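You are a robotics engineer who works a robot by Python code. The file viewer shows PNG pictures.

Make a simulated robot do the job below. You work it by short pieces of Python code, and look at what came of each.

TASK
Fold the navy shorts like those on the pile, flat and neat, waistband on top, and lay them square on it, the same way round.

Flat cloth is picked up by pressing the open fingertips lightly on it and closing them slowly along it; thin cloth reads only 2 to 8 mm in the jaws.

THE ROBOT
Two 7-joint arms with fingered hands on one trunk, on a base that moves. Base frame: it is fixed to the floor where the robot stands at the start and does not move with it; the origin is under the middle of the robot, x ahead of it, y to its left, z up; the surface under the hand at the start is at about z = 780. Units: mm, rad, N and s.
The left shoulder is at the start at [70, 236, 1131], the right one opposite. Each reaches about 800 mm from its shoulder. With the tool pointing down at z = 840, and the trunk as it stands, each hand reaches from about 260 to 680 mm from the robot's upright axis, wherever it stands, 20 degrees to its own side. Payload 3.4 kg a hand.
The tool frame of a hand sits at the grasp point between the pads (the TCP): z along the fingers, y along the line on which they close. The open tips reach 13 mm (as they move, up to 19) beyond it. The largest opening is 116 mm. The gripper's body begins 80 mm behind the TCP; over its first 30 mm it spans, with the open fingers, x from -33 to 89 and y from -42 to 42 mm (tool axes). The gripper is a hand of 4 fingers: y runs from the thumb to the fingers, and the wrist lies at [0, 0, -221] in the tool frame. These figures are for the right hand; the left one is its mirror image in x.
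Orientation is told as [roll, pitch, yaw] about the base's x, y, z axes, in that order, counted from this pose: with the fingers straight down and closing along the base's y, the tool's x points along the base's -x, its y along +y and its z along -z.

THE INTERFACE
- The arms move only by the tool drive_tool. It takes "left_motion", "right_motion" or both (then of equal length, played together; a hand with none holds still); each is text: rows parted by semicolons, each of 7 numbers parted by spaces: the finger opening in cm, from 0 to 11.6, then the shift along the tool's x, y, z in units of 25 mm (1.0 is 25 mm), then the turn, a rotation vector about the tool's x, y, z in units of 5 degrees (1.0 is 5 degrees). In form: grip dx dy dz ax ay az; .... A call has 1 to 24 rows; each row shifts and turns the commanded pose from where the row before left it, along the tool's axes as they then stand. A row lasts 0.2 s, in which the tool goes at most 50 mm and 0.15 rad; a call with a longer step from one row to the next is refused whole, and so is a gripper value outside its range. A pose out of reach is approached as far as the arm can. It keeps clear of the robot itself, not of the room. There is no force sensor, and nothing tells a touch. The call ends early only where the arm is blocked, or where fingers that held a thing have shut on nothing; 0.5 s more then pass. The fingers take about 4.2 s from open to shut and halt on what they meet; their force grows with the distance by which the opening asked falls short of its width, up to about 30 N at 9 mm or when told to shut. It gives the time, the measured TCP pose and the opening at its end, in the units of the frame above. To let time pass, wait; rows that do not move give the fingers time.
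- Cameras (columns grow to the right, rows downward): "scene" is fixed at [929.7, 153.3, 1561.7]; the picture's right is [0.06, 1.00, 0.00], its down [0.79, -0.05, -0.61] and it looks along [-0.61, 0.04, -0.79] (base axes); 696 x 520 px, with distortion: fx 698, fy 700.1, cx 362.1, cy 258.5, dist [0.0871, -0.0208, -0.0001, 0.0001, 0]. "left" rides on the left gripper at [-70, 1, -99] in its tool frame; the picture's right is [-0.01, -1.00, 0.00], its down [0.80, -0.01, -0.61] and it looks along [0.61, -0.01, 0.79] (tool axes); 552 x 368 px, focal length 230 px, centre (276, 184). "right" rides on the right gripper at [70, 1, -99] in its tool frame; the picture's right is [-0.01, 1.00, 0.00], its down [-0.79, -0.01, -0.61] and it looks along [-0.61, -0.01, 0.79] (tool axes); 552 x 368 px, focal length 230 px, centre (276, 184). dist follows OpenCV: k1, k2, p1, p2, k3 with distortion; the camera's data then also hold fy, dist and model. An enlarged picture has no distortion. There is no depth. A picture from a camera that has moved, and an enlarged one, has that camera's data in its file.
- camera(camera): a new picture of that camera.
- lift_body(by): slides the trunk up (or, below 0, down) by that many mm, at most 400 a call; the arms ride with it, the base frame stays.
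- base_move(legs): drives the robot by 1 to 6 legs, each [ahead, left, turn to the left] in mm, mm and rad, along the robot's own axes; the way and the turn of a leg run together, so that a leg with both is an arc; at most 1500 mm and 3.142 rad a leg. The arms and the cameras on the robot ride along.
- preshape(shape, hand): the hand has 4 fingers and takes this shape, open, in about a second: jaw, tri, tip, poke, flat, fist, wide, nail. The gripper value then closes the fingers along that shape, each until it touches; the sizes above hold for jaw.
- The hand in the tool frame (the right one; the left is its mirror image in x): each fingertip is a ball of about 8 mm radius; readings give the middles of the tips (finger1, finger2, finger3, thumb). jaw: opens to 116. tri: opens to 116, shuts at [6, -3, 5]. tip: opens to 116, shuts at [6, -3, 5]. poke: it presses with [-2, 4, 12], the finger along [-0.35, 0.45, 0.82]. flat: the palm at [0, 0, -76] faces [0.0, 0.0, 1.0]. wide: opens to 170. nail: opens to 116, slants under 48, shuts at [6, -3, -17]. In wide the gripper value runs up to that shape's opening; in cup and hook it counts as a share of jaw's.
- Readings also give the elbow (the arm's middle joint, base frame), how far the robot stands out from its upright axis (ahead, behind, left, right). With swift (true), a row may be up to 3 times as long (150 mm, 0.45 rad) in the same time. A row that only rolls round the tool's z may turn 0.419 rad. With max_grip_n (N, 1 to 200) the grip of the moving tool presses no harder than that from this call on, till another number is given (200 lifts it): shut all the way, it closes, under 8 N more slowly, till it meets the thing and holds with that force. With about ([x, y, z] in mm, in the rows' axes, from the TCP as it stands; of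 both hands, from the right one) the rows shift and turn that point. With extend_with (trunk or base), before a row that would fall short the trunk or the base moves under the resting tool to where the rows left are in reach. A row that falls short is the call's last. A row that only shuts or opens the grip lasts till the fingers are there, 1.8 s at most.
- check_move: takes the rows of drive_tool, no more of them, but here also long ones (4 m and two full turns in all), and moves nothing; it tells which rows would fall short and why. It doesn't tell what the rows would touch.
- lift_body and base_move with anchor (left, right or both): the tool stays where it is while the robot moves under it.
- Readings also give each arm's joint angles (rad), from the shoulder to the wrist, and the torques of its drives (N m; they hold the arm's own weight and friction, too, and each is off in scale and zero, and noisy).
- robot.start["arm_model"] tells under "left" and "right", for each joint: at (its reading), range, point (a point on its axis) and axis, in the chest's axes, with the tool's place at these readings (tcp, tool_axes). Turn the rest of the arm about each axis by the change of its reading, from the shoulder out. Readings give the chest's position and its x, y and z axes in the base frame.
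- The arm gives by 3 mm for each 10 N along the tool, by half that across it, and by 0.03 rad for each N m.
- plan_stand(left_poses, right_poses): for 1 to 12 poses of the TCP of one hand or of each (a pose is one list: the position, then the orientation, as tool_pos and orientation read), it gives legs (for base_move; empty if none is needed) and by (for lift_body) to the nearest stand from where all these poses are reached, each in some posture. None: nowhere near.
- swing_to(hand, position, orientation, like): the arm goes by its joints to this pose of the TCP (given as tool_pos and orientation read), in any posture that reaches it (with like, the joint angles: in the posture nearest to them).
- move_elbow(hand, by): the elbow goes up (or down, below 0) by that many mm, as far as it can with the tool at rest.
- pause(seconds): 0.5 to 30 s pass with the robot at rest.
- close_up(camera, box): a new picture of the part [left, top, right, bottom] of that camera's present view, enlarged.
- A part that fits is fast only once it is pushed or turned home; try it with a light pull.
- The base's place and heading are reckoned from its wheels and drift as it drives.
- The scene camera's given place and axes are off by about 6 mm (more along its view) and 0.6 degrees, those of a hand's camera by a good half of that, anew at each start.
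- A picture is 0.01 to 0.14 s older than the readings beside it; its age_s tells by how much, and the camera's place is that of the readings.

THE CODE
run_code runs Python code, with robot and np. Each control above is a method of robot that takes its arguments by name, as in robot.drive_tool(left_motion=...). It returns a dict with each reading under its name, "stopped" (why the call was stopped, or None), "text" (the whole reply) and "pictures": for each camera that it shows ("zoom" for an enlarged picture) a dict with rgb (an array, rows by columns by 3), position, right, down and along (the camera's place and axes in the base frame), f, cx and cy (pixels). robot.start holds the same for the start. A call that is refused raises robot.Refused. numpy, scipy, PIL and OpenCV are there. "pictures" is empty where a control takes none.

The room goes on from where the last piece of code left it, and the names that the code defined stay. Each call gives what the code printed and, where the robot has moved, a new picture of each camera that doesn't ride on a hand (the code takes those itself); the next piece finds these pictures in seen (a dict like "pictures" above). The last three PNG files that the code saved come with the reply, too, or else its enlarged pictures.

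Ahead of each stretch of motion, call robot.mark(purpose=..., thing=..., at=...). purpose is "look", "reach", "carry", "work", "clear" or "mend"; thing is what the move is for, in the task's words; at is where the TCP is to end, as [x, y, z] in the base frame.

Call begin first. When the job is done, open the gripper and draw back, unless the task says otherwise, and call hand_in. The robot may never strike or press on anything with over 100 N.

Request:
begin()

```text
The code runs in /workdir/runs/start0.
time_s: 0.0
left_tool_pos: [388.4, 382.5, 1047.4]
left_orientation: [0.0, 0.005, 0.003]
left_grip_width: 115.8
left_shape: jaw
left_fingertips: [[-19.0, 65.5, 5.4], [18.5, 66.4, 4.5], [19.0, -65.5, 5.2], [-19.6, -65.8, 4.5]]
left_joint angles: [2.627, 1.393, -2.269, 1.939, -1.292, 1.838, -1.045]
left_joint torques: [5.7, -7.68, 6.12, -1.66, -0.03, -0.07, 0.05]
left_elbow: [121.0, 501.0, 1184.0]
right_tool_pos: [474.2, 33.5, 1192.1]
right_orientation: [0.0, 0.0, -0.002]
right_grip_width: 115.8
right_shape: jaw
right_fingertips: [[18.9, 65.8, 4.9], [-18.2, 65.6, 4.7], [-18.9, -66.0, 5.0], [19.2, -65.4, 4.4]]
right_joint angles: [2.4, -0.164, -2.082, 0.74, 2.562, -1.813, -0.763]
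right_joint torques: [11.42, 4.0, 2.54, -4.82, -0.1, 0.0, 0.1]
right_elbow: [260.0, -167.0, 1318.0]
trunk travel left (down, up): [-638.0, 302.0]
robot x, y, heading: [0.3, 0.5, 0.003]
stands out: [520.0, 260.0, 570.0, 300.0]
chest position: [2.7, 2.0, 1131.4]
chest axes: [[1.0, 0.0, -0.0024], [0.0, 1.0, -0.0018], [0.0024, 0.0018, 1.0]]
at 0 s; pictures: scene
```

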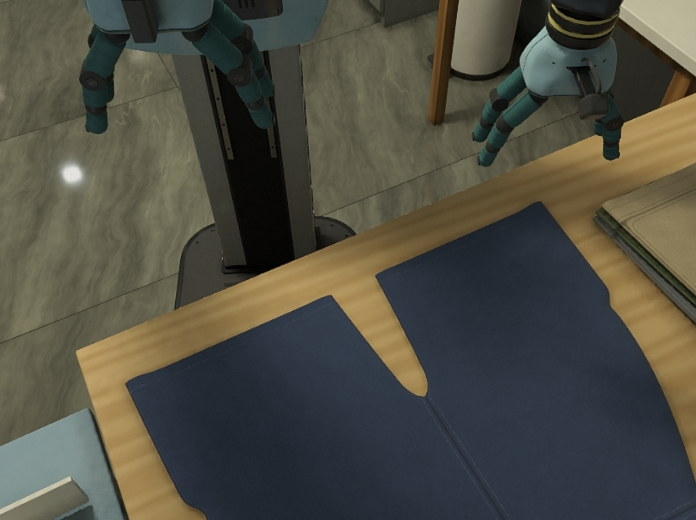

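```python
from PIL import Image
import json
print(robot.start.keys())
for c in ['left','right','scene']:
    r=robot.camera(camera=c)
    p=r['pictures'][c]
    print(c,{k:v for k,v in p.items() if k!='rgb'})
    im=Image.fromarray(p['rgb']); im.resize((im.width*2,im.height*2),Image.LANCZOS).save(c+'0.png')
    globals()[c+'0']=p
print(robot.start['arm_model'])
```

```text
dict_keys(['stopped', 'text', 'time_s', 'left_tool_pos', 'left_orientation', 'left_grip_width', 'left_shape', 'left_fingertips', 'left_joint angles', 'left_joint torques', 'left_elbow', 'right_tool_pos', 'right_orientation', 'right_grip_width', 'right_shape', 'right_fingertips', 'right_joint angles', 'right_joint torques', 'right_elbow', 'trunk travel left (down, up)', 'robot x, y, heading', 'stands out', 'chest position', 'chest axes', 'pictures', 'arm_model'])
left {'position': array([ 458.2,  384.1, 1146.5]), 'right': array([ 0.011 , -0.9999, -0.0015]), 'down': array([-0.792 , -0.0096,  0.6104]), 'along': array([-0.6104, -0.0054, -0.792 ]), 'f': 229.8, 'cx': 276.0, 'cy': 184.0, 'age_s': 0.028}
right {'position': array([ 404.4,   34.8, 1290.6]), 'right': array([0.0115, 0.9999, 0.0022]), 'down': array([ 0.7944, -0.0105,  0.6073]), 'along': array([ 0.6073, -0.0053, -0.7945]), 'f': 229.8, 'cx': 276.0, 'cy': 184.0, 'age_s': 0.034}
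scene {'position': array([ 929.7,  153.3, 1561.7]), 'right': array([0.0581, 0.9983, 0.    ]), 'down': array([ 0.793 , -0.0461, -0.6075]), 'along': array([-0.6065,  0.0353, -0.7943]), 'f': 698.0, 'cx': 362.1, 'cy': 258.5, 'fy': 700.1, 'dist': array([ 0.0871, -0.0208, -0.0001,  0.0001,  0.    ]), 'model': 'radial', 'age_s': 0.031}
{'left': {'at': [2.62759, 1.39207, -2.26963, 1.93854, -1.29085, 1.83818, -1.04615], 'range': [[-1.15192, 2.96706], [-0.40143, 2.56563], [-2.56563, 2.56563], [0.03491, 2.51327], [-2.86234, 2.86234], [-2.00713, 2.00713], [-3.00197, 3.00197]], 'point': [[67.3, 167.2, 0.5], [67.3, 234.1, 0.7], [74.5, 314.8, 13.5], [117.8, 499.2, 53.3], [210.9, 477.4, 86.5], [383.5, 378.1, 140.7], [383.5, 378.3, 85.7]], 'axis': [[0.0, -1.0, -0.0018], [-0.8719, -0.0009, 0.4896], [-0.0871, -0.9838, -0.1568], [0.3576, 0.116, -0.9266], [-0.8363, 0.4813, -0.2625], [0.4981, 0.8671, 0.0026], [0.0003, -0.0032, 1.0]], 'slides': [False, False, False, False, False, False, False], 'tcp': [383.5, 378.8, -80.7], 'tool_axes': [[-1.0, -0.0032, 0.0003], [-0.0032, 1.0, 0.0032], [-0.0003, 0.0032, -1.0]]}, 'right': {'at': [2.3993, -0.16493, -2.08253, 0.73932, 2.56267, -1.81287, -0.76236], 'range': [[-1.15192, 2.96706], [-0.40143, 2.56563], [-2.56563, 2.56563], [0.03491, 2.51327], [-2.86234, 2.86234], [-2.00713, 2.00713], [-3.00197, 3.00197]], 'point': [[67.3, -171.2, -0.1], [67.3, -238.1, -0.2], [121.9, -224.7, 59.6], [256.8, -168.9, 186.7], [329.2, -115.9, 233.9], [467.4, 28.6, 284.6], [467.7, 28.8, 229.6]], 'axis': [[0.0, -1.0, -0.0018], [0.7385, 0.0012, -0.6742], [0.6651, 0.1628, 0.7288], [-0.6981, 0.4821, 0.5294], [0.6701, 0.7004, 0.2459], [0.7223, -0.6916, 0.0012], [0.0053, 0.0037, -1.0]], 'slides': [False, False, False, False, False, False, False], 'tcp': [468.6, 29.4, 63.2], 'tool_axes':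 [[-1.0, 0.0013, -0.0053], [0.0013, 1.0, 0.0037], [0.0053, 0.0037, -1.0]]}}
at 0 s; pictures: left0.png, right0.png, scene0.png
```

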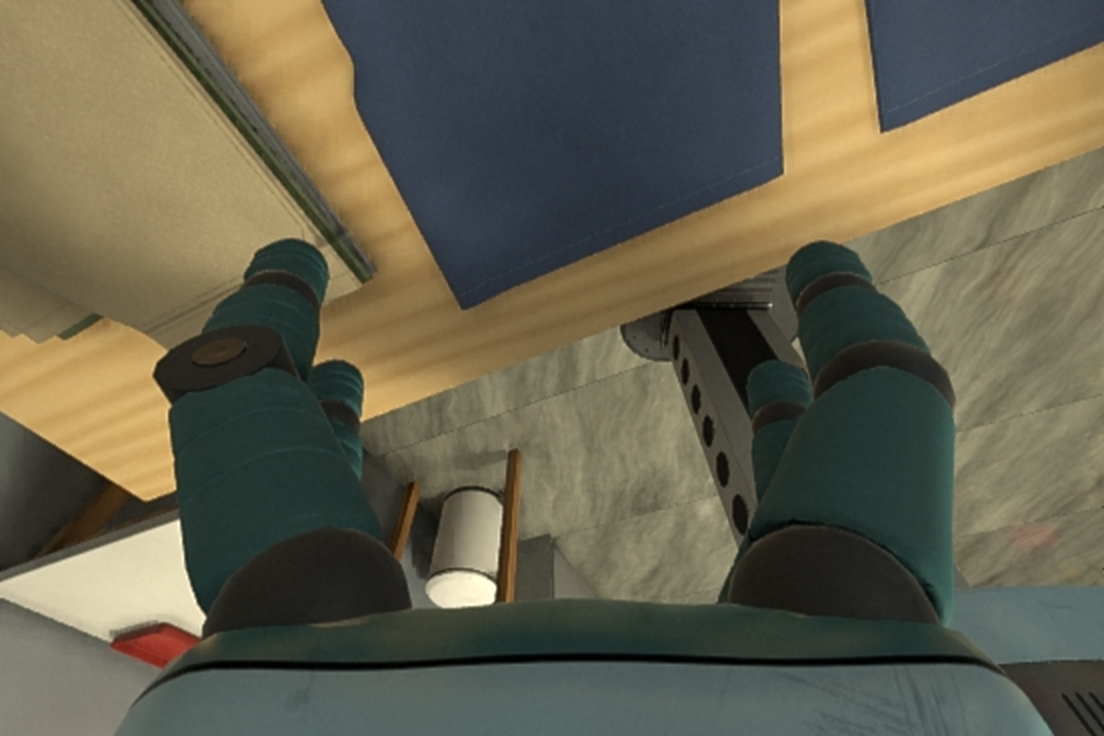

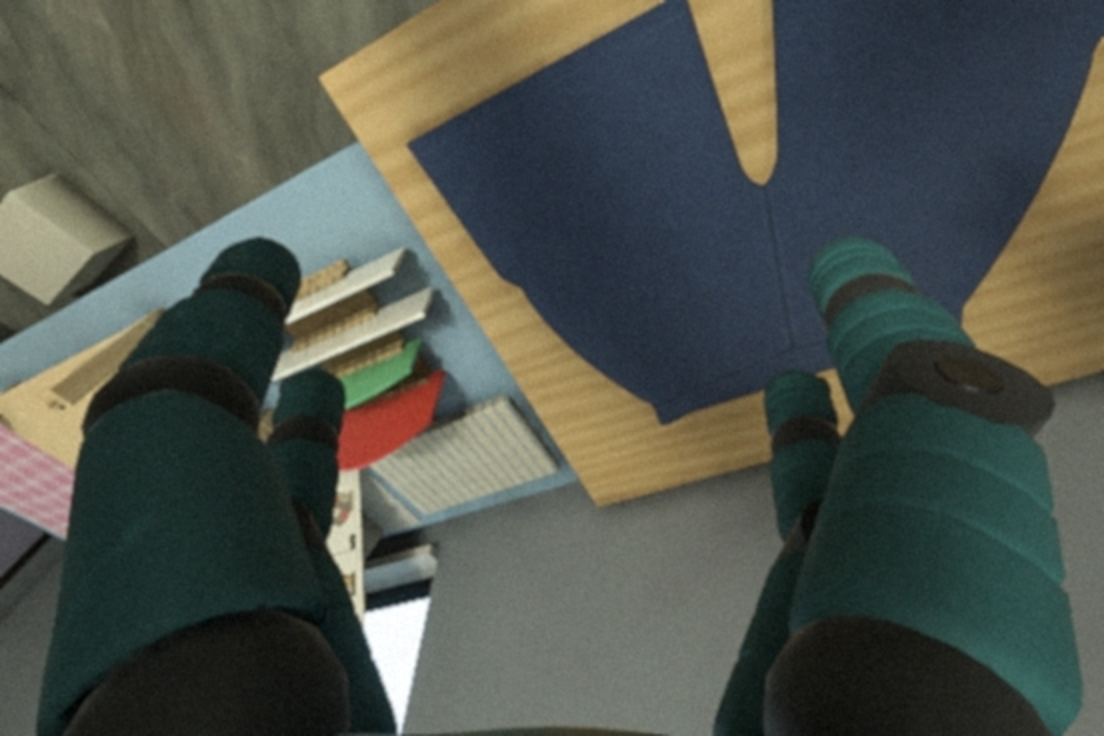

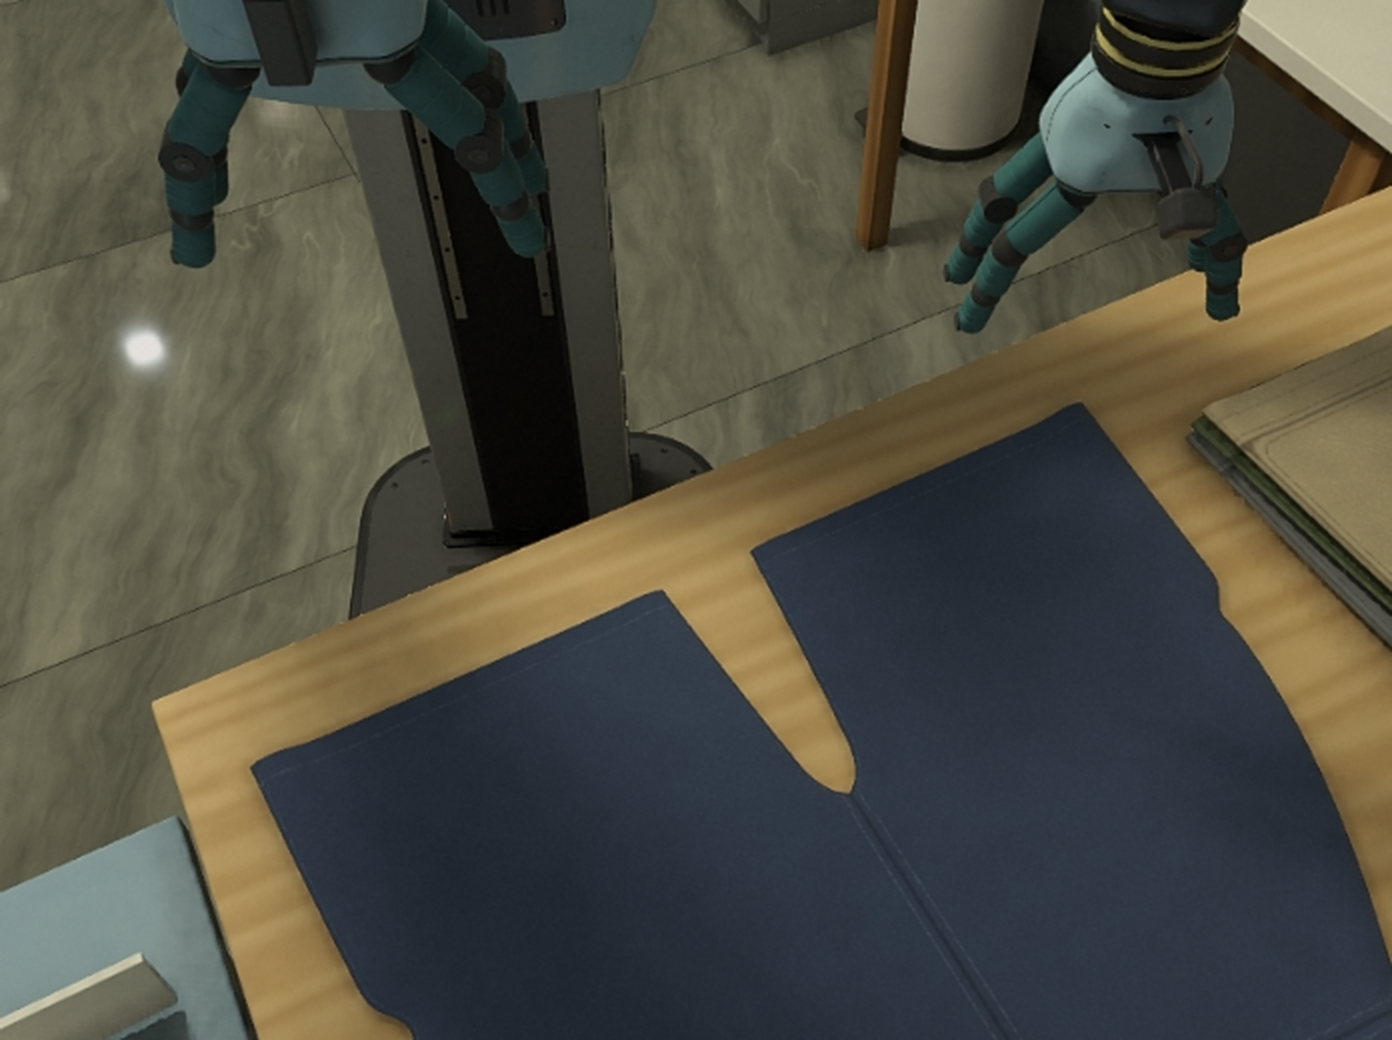

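```python
import cv2
from PIL import ImageDraw
def proj(p,P):
    P=np.asarray(P,float); d=P-np.array(p['position'])
    x=d@np.array(p['right']); y=d@np.array(p['down']); z=d@np.array(p['along'])
    z=np.where(z<1e-3,np.nan,z)
    a=x/z;b=y/z
    if 'dist' in p and p['dist'] is not None:
        k1,k2,p1,p2,k3=p['dist']; r2=a*a+b*b; g=1+k1*r2+k2*r2*r2+k3*r2**3
        g=np.where(r2>1.0,np.nan,g)
        a,b=a*g+2*p1*a*b+p2*(r2+2*a*a), b*g+p1*(r2+2*b*b)+2*p2*a*b
    return np.stack([p['f']*a+p['cx'],p.get('fy',p['f'])*b+p['cy']],-1)
def ray(p,u,v):
    a=(u-p['cx'])/p['f']; b=(v-p['cy'])/p.get('fy',p['f'])
    if 'dist' in p and p['dist'] is not None:
        a,b=cv2.undistortPoints(np.array([[[a,b]]],float),np.eye(3),np.array(p['dist'],float))[0,0]
    d=a*np.array(p['right'])+b*np.array(p['down'])+np.array(p['along'])
    return d/np.linalg.norm(d)
def bp(p,u,v,z=780):
    d=ray(p,u,v); o=np.array(p['position']); return o+d*(z-o[2])/d[2]
def tri(obs):
    A=np.zeros((3,3));b=np.zeros(3)
    for p,u,v in obs:
        d=ray(p,u,v);M=np.eye(3)-np.outer(d,d);A+=M;b+=M@np.array(p['position'])
    X=np.linalg.solve(A,b)
    return X,[ (proj(p,X)-[u,v]).round(1) for p,u,v in obs]
def ortho(p,z=780,xr=(100,1100),yr=(-400,900),s=1.0,grid=True,gain=1.0):
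    xs=np.arange(xr[1],xr[0],-1/s); ys=np.arange(yr[1],yr[0],-1/s)
    X,Y=np.meshgrid(xs,ys,indexing='ij')
    uv=proj(p,np.stack([X,Y,np.full_like(X,z)],-1)); uv=np.nan_to_num(uv,nan=-10).astype(np.float32)
    o=cv2.remap(p['rgb'],uv[...,0],uv[...,1],cv2.INTER_CUBIC)
    im=Image.fromarray(np.clip(o*gain,0,255).astype(np.uint8)); 
    if grid:
        d=ImageDraw.Draw(im,'RGBA')
        for x in range(int(np.ceil(xr[0]/100))*100,xr[1],100):
            d.line([(0,(xr[1]-x)*s),(im.width,(xr[1]-x)*s)],fill=(255,255,255,70)); d.text((2,(xr[1]-x)*s),f'x{x}',fill=(255,255,0))
        for y in range(int(np.ceil(yr[0]/100))*100,yr[1],100):
            d.line([((yr[1]-y)*s,0),((yr[1]-y)*s,im.height)],fill=(255,255,255,70)); d.text(((yr[1]-y)*s,2),f'y{y}',fill=(255,255,0))
    return im
for c in ['left','right','scene']:
    ortho(globals()[c+'0']).save('o_'+c+'.png')
print(tri([(scene0,540.5,201.5),(left0,231.5,154.5)]))
print(tri([(scene0,375.5,275.5),(left0,391.5,87.5)]))
print(tri([(scene0,331.5,295),(left0,441,66)]))
print(tri([(scene0,125.5,384),(right0,204,72.5)]))
print(tri([(scene0,76.5,351.5),(right0,160,38)]))
print(tri([(scene0,424.5,397),(right0,381,92.5)]))
```

```text
(array([240.1787325 , 462.97114747, 777.04589621]), [array([1.2, 0.5]), array([0.9, 0.5])])
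(array([361.42064242, 205.54518447, 776.14660508]), [array([0.4, 0.4]), array([0.3, 0.4])])
(array([392.03187231, 143.65482488, 777.72264752]), [array([0.5, 0.7]), array([0.4, 0.7])])
(array([ 507.33044237, -113.49871582,  776.93985983]), [array([ 0.5, -0. ]), array([-0.3,  0.1])])
(array([ 447.70792595, -189.54276512,  761.53866498]), [array([-0.8, -0.2]), array([ 0.6, -0. ])])
(array([549.93639445, 254.06361354, 785.11478629]), [array([ 2.3, -1.4]), array([-1.7,  0.5])])
at 0 s; pictures: o_left.png, o_right.png, o_scene.png
```

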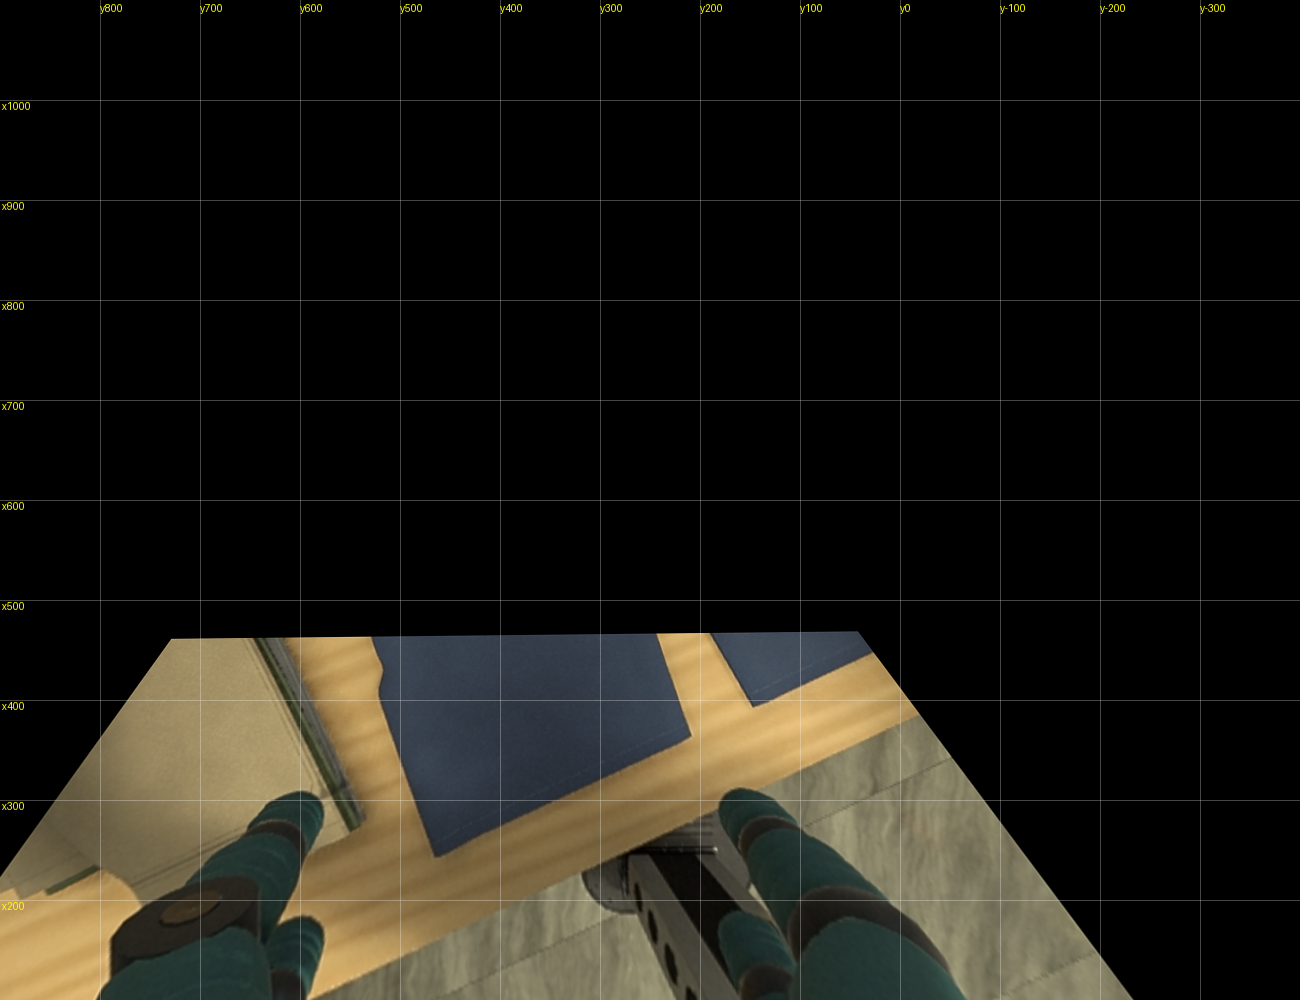

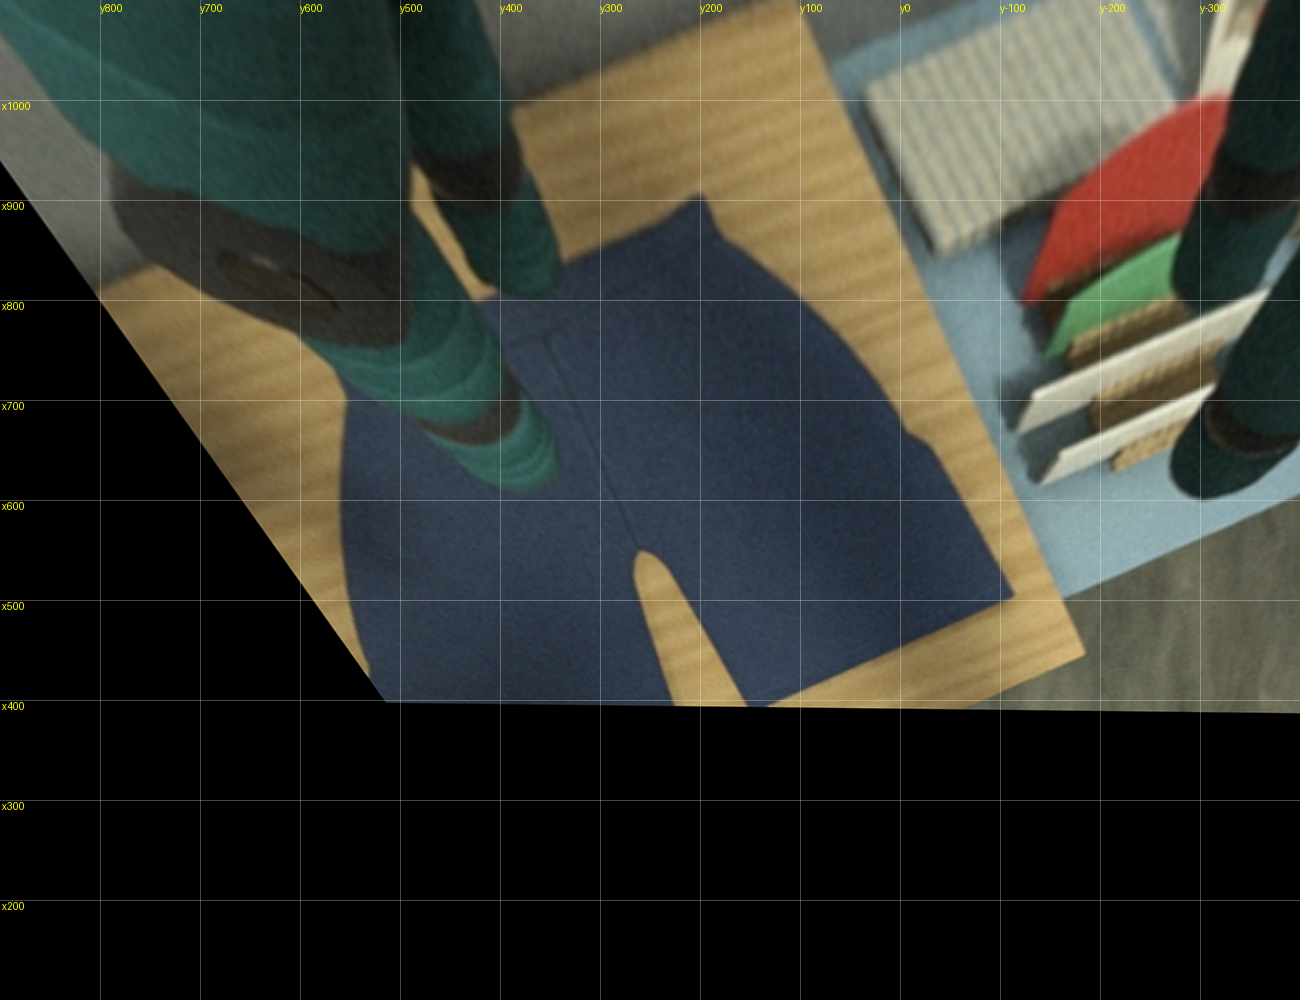

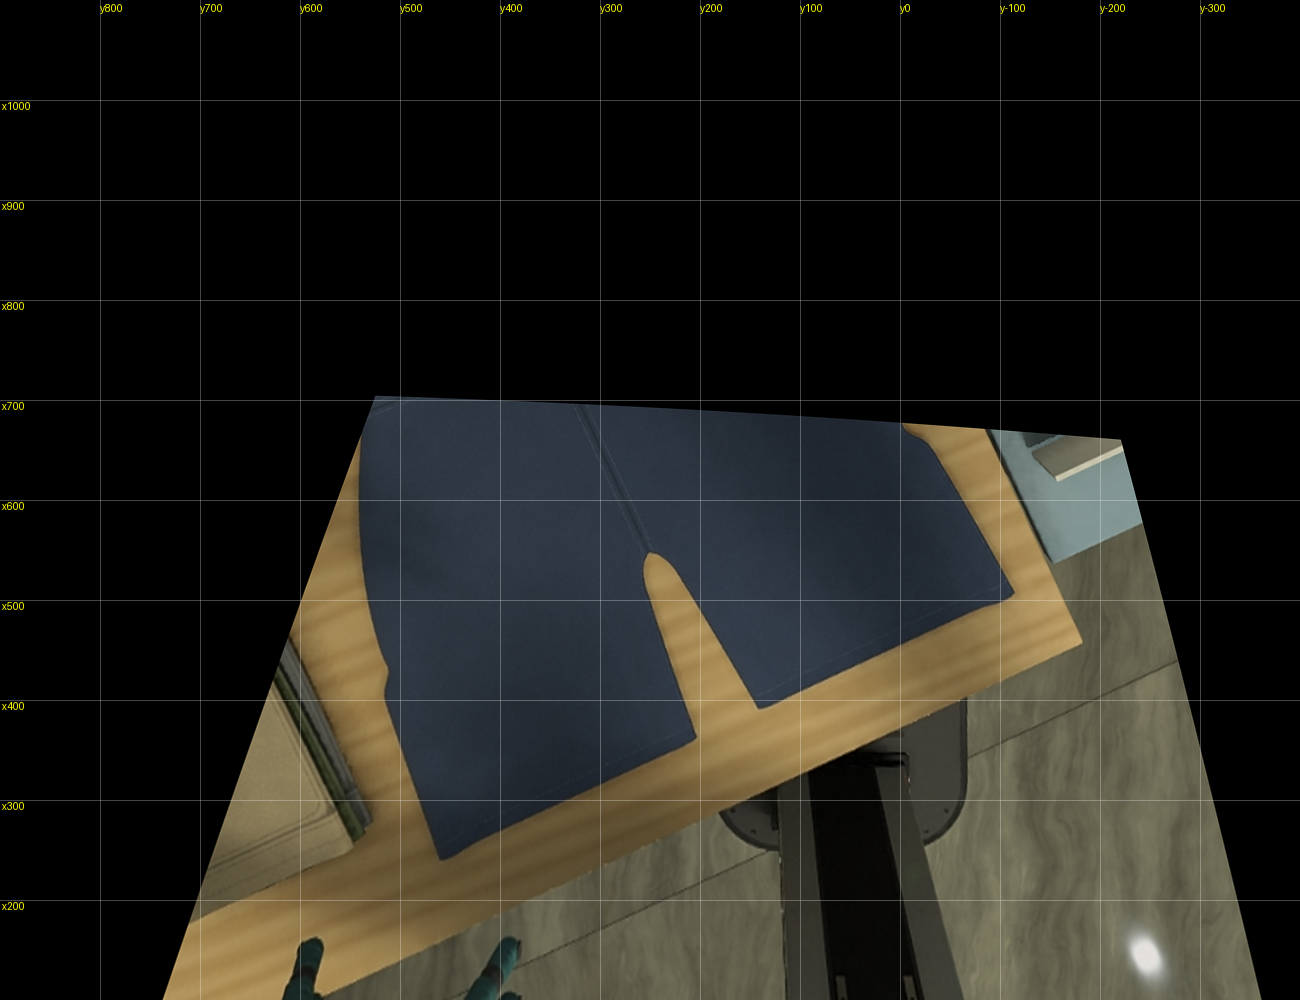

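```python
def zoom(c,box,name,gain=1.0):
    r=robot.close_up(camera=c,box=box); p=r['pictures']['zoom']
    im=Image.fromarray(np.clip(p['rgb']*gain,0,255).astype(np.uint8))
    if im.width<900: im=im.resize((im.width*2,im.height*2),Image.LANCZOS)
    im.save(name+'.png'); print(name,p['rgb'].shape,{k:v for k,v in p.items() if k!='rgb'})
    return p
z1=zoom('scene',[556,150,696,330],'z1',1.4)
z2=zoom('left',[0,0,210,190],'z2',1.3)
z3=zoom('left',[0,110,120,200],'z3',1.3)
```

```text
z1 (517, 696, 3) {'position': array([ 929.7,  153.3, 1561.7]), 'right': array([0.0581, 0.9983, 0.    ]), 'down': array([ 0.793 , -0.0461, -0.6075]), 'along': array([-0.6065,  0.0353, -0.7943]), 'f': 2028.0, 'cx': -337.1, 'cy': 311.4, 'age_s': 0.031}
z2 (368, 552, 3) {'position': array([ 458.2,  384.1, 1146.5]), 'right': array([ 0.011 , -0.9999, -0.0015]), 'down': array([-0.792 , -0.0096,  0.6104]), 'along': array([-0.6104, -0.0054, -0.792 ]), 'f': 445.0, 'cx': 534.6, 'cy': 356.4, 'age_s': 0.028}
z3 (368, 552, 3) {'position': array([ 458.2,  384.1, 1146.5]), 'right': array([ 0.011 , -0.9999, -0.0015]), 'down': array([-0.792 , -0.0096,  0.6104]), 'along': array([-0.6104, -0.0054, -0.792 ]), 'f': 939.5, 'cx': 1128.5, 'cy': 302.6, 'age_s': 0.028}
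at 0 s; pictures: z1.png, z2.png, z3.png
```

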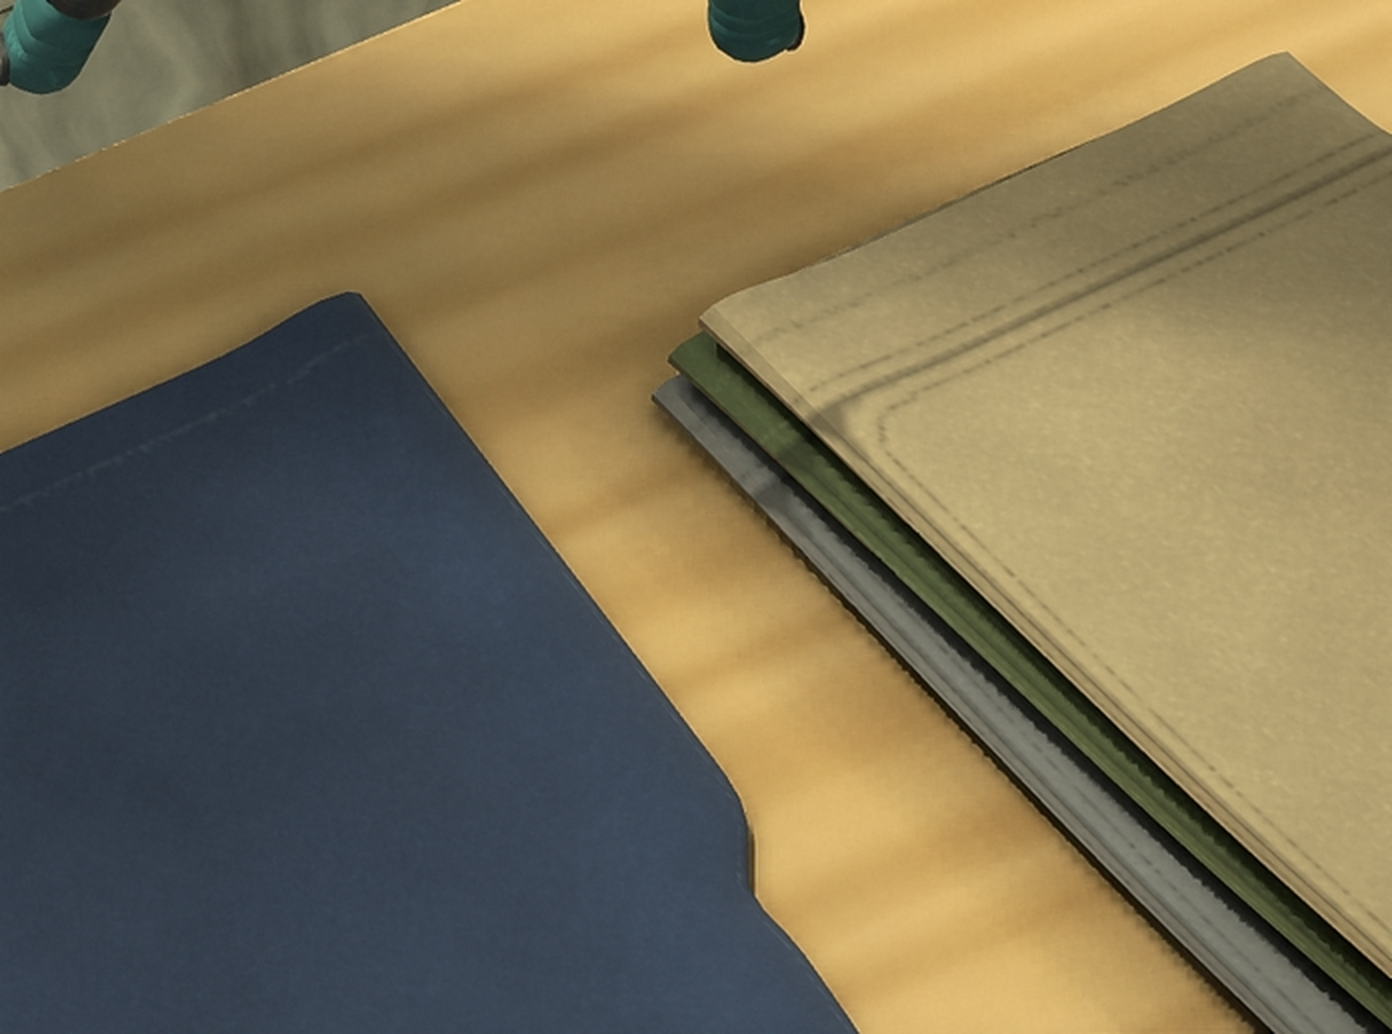

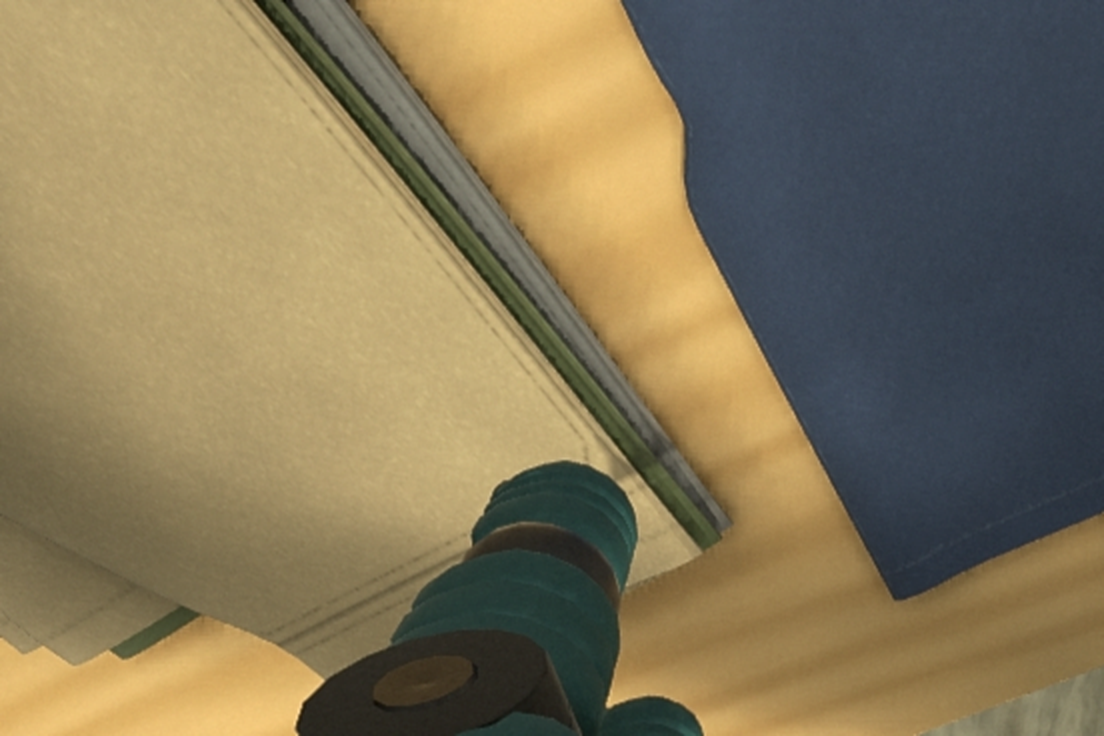

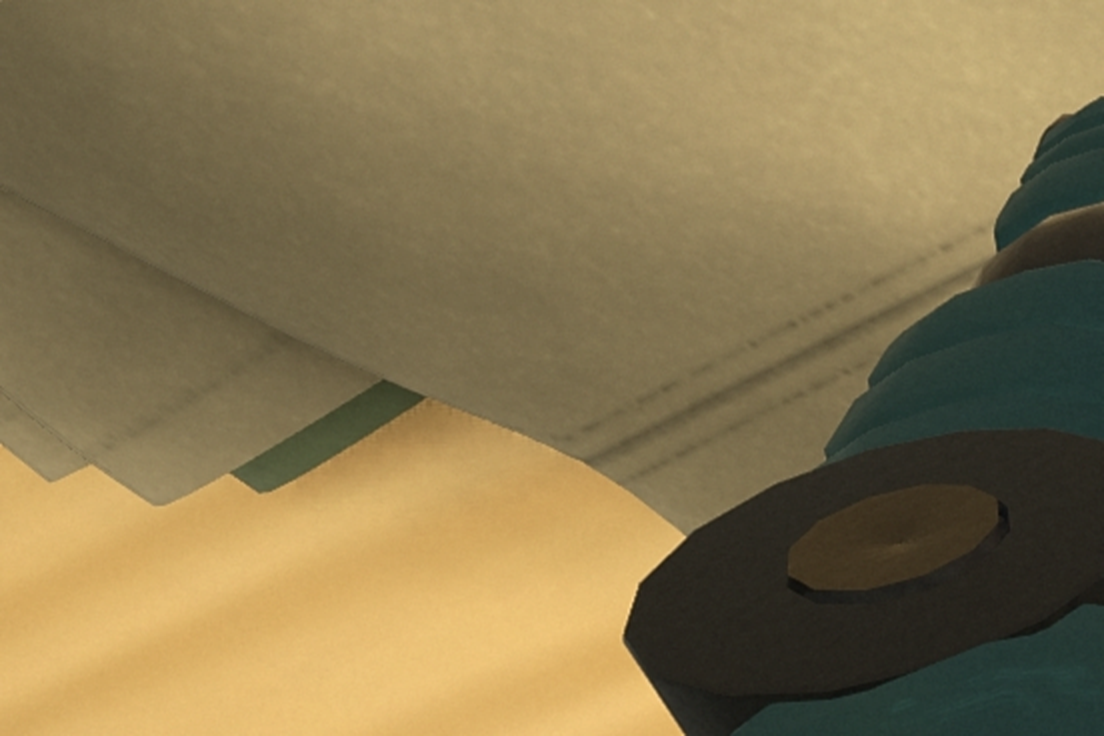

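```python
TH=np.radians(25.0)
U=np.array([np.cos(TH),np.sin(TH),0]);V=np.array([-np.sin(TH),np.cos(TH),0]);Z=np.array([0,0,1.])
RT=np.stack([U,V,Z],1)
def T2B(p): return np.asarray(p,float)@RT.T
def B2T(p): return np.asarray(p,float)@RT
def orthoT(p,z=778,ur=(300,1100),vr=(-400,800),s=1.0,grid=100,gain=1.0,raw=False):
    us=np.arange(ur[1],ur[0],-1/s); vs=np.arange(vr[1],vr[0],-1/s)
    X,Y=np.meshgrid(us,vs,indexing='ij')
    uv=proj(p,T2B(np.stack([X,Y,np.full_like(X,z)],-1))); uv=np.nan_to_num(uv,nan=-10).astype(np.float32)
    o=cv2.remap(p['rgb'],uv[...,0],uv[...,1],cv2.INTER_CUBIC)
    if raw: return o
    im=Image.fromarray(np.clip(o*gain,0,255).astype(np.uint8))
    return gridT(im,ur,vr,s,grid)
def gridT(im,ur,vr,s,grid):
    if grid:
        d=ImageDraw.Draw(im,'RGBA')
        for x in range(int(np.ceil(ur[0]/grid))*grid,ur[1],grid):
            d.line([(0,(ur[1]-x)*s),(im.width,(ur[1]-x)*s)],fill=(255,255,255,60)); d.text((2,(ur[1]-x)*s),f'u{x}',fill=(255,0,0))
        for y in range(int(np.ceil(vr[0]/grid))*grid,vr[1],grid):
            d.line([((vr[1]-y)*s,0),((vr[1]-y)*s,im.height)],fill=(255,255,255,60)); d.text(((vr[1]-y)*s,2),f'v{y}',fill=(255,0,0))
    return im
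for nm,o in dict(beige=[(z1,699/2,320/2),(z2,703/2,555/2)],green=[(z1,668/2,360/2),(z2,721/2,540/2)],grey=[(z1,652/2,398/2),(z2,733/2,524/2)],navy=[(z1,356/2,292/2),(z2,896/2,601/2)],notch=[(z1,755/2,897/2),(z2,685/2,125/2)],seam=[(z1,830/2,418/2),(z2,630/2,476/2)]).items():
    X,e=tri(o); print(nm,B2T(X).round(1),e)
orthoT(left0,z=800,ur=(350,850),vr=(250,800),s=2,grid=50,gain=1.2).save('a.png')
orthoT(z1,z=800,ur=(350,850),vr=(250,800),s=2,grid=50,gain=1.2).save('b.png')
orthoT(right0,z=778,ur=(300,1100),vr=(-450,650),s=1.2,grid=50,gain=1.3).save('c.png')
```

```text
beige [480.1 365.5 809.7] [array([ 5. , -0.9]), array([ 3. , -0.1])]
green [477.6 364.  792.8] [array([ 5.8, -0.7]), array([3.4, 0.1])]
grey [478.  362.8 779.1] [array([ 5.2, -0.4]), array([2.9, 0.2])]
navy [411.5 319.9 775.3] [array([3.5, 1.5]), array([1.8, 1.1])]
notch [607.3 286.1 777. ] [array([ 4.2, -0.4]), array([2.8, 0.5])]
seam [521.4 368.4 813.3] [array([ 2.3, -0.7]), array([ 1.5, -0.1])]
at 0 s; pictures: a.png, b.png, c.png
```

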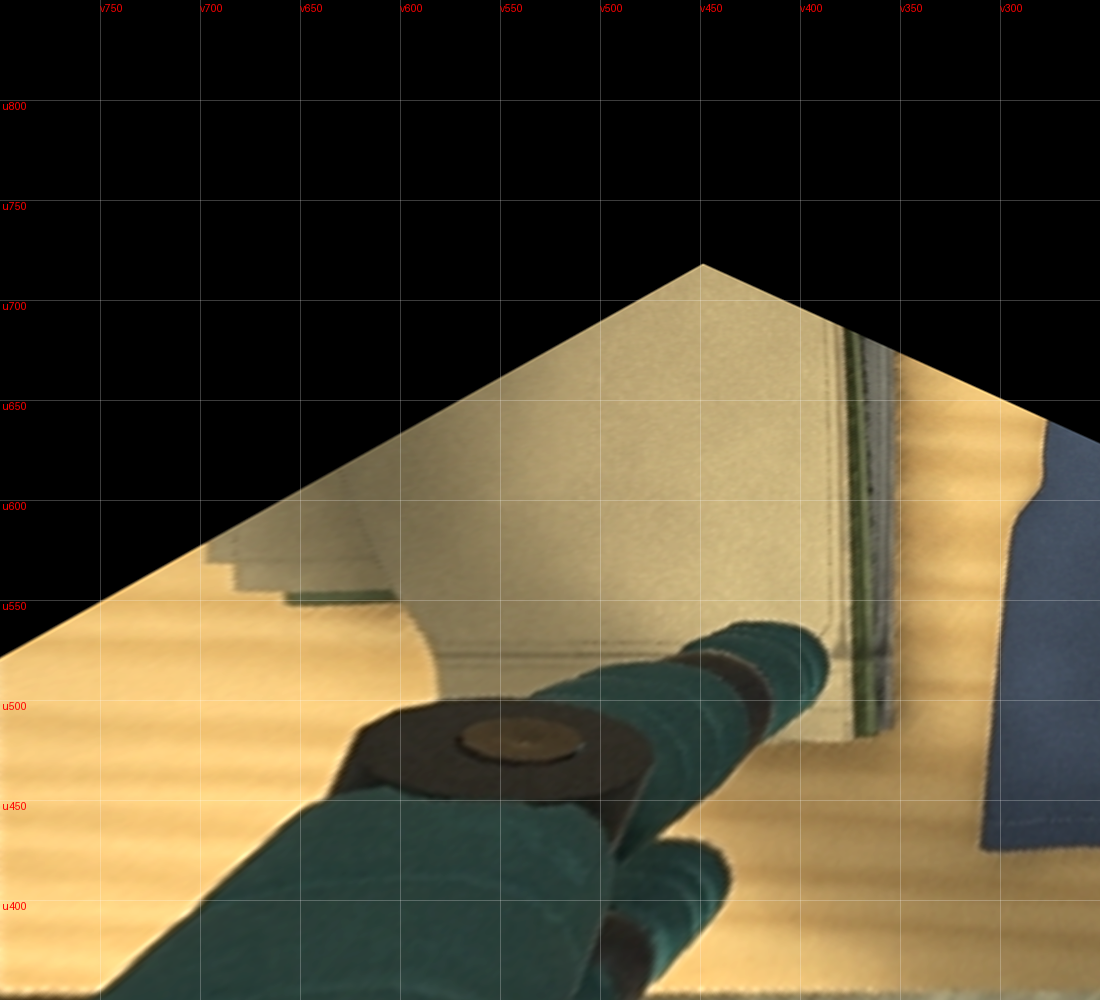

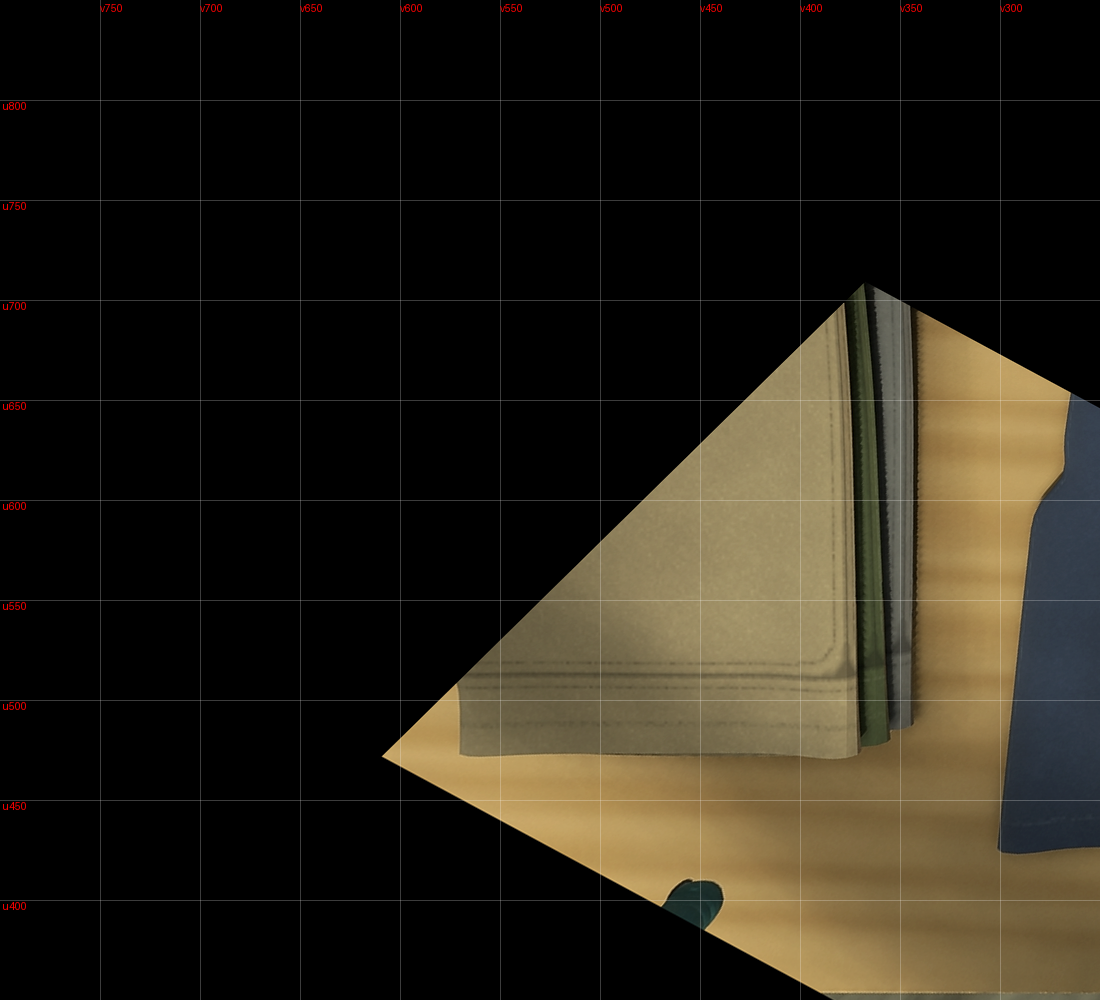

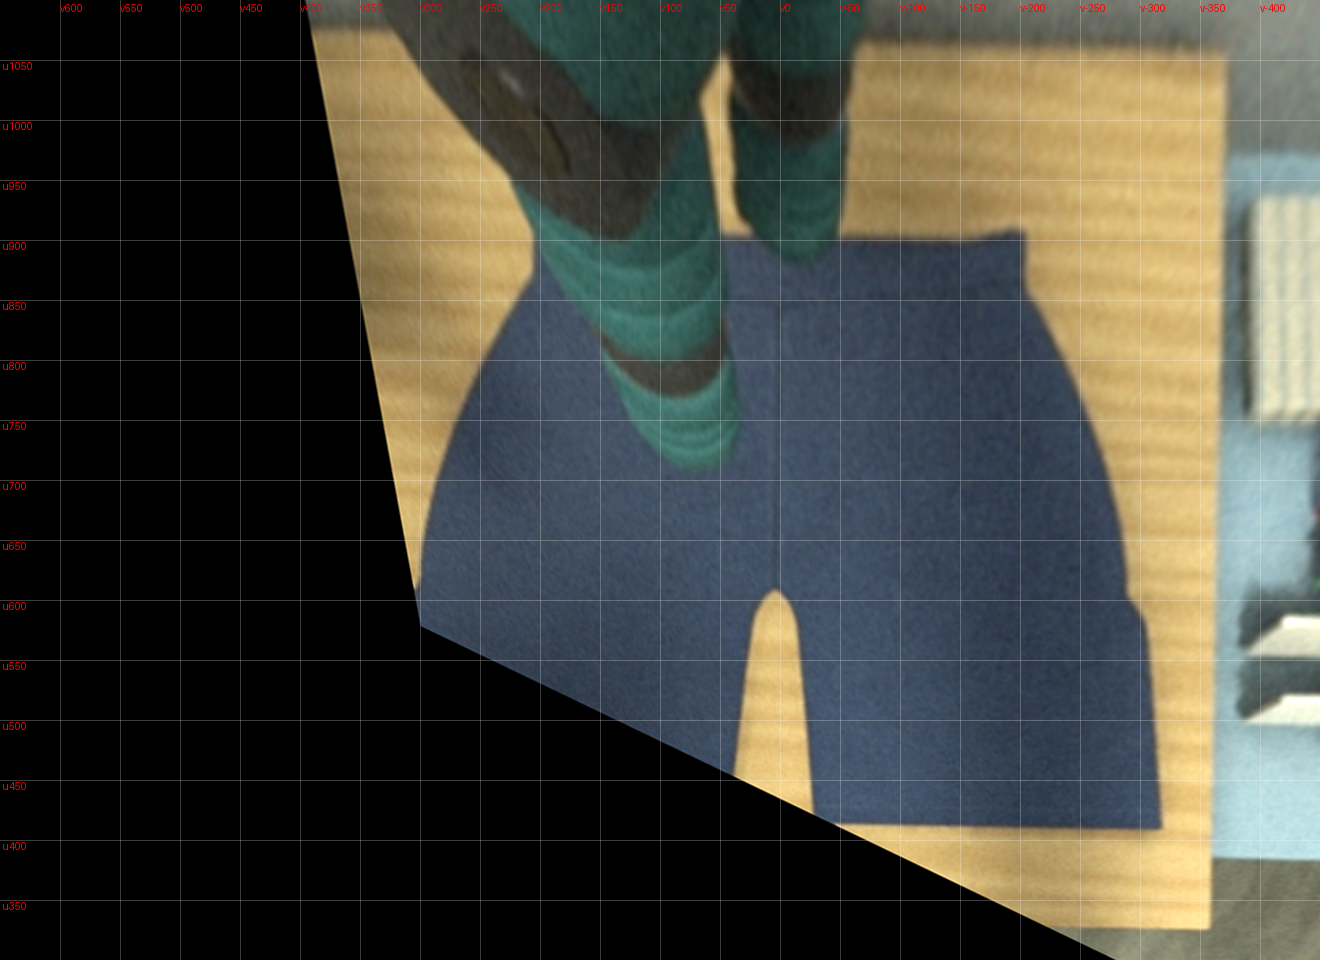

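```python
z4=zoom('scene',[105,345,225,435],'z4',1.8)
z5=zoom('scene',[320,260,480,410],'z5',1.8)
z6=zoom('scene',[130,430,250,520],'z6',1.8)
```

```text
z4 (517, 696, 3) {'position': array([ 929.7,  153.3, 1561.7]), 'right': array([0.0581, 0.9983, 0.    ]), 'down': array([ 0.793 , -0.0461, -0.6075]), 'along': array([-0.6065,  0.0353, -0.7943]), 'f': 4042.9, 'cx': 1477.1, 'cy': -493.7, 'age_s': 0.031}
z5 (517, 696, 3) {'position': array([ 929.7,  153.3, 1561.7]), 'right': array([0.0581, 0.9983, 0.    ]), 'down': array([ 0.793 , -0.0461, -0.6075]), 'along': array([-0.6065,  0.0353, -0.7943]), 'f': 2424.4, 'cx': 216.8, 'cy': -5.2, 'age_s': 0.031}
z6 (517, 696, 3) {'position': array([ 929.7,  153.3, 1561.7]), 'right': array([0.0581, 0.9983, 0.    ]), 'down': array([ 0.793 , -0.0461, -0.6075]), 'along': array([-0.6065,  0.0353, -0.7943]), 'f': 4072.7, 'cx': 1338.8, 'cy': -984.1, 'age_s': 0.031}
at 0 s; pictures: z4.png, z5.png, z6.png
```

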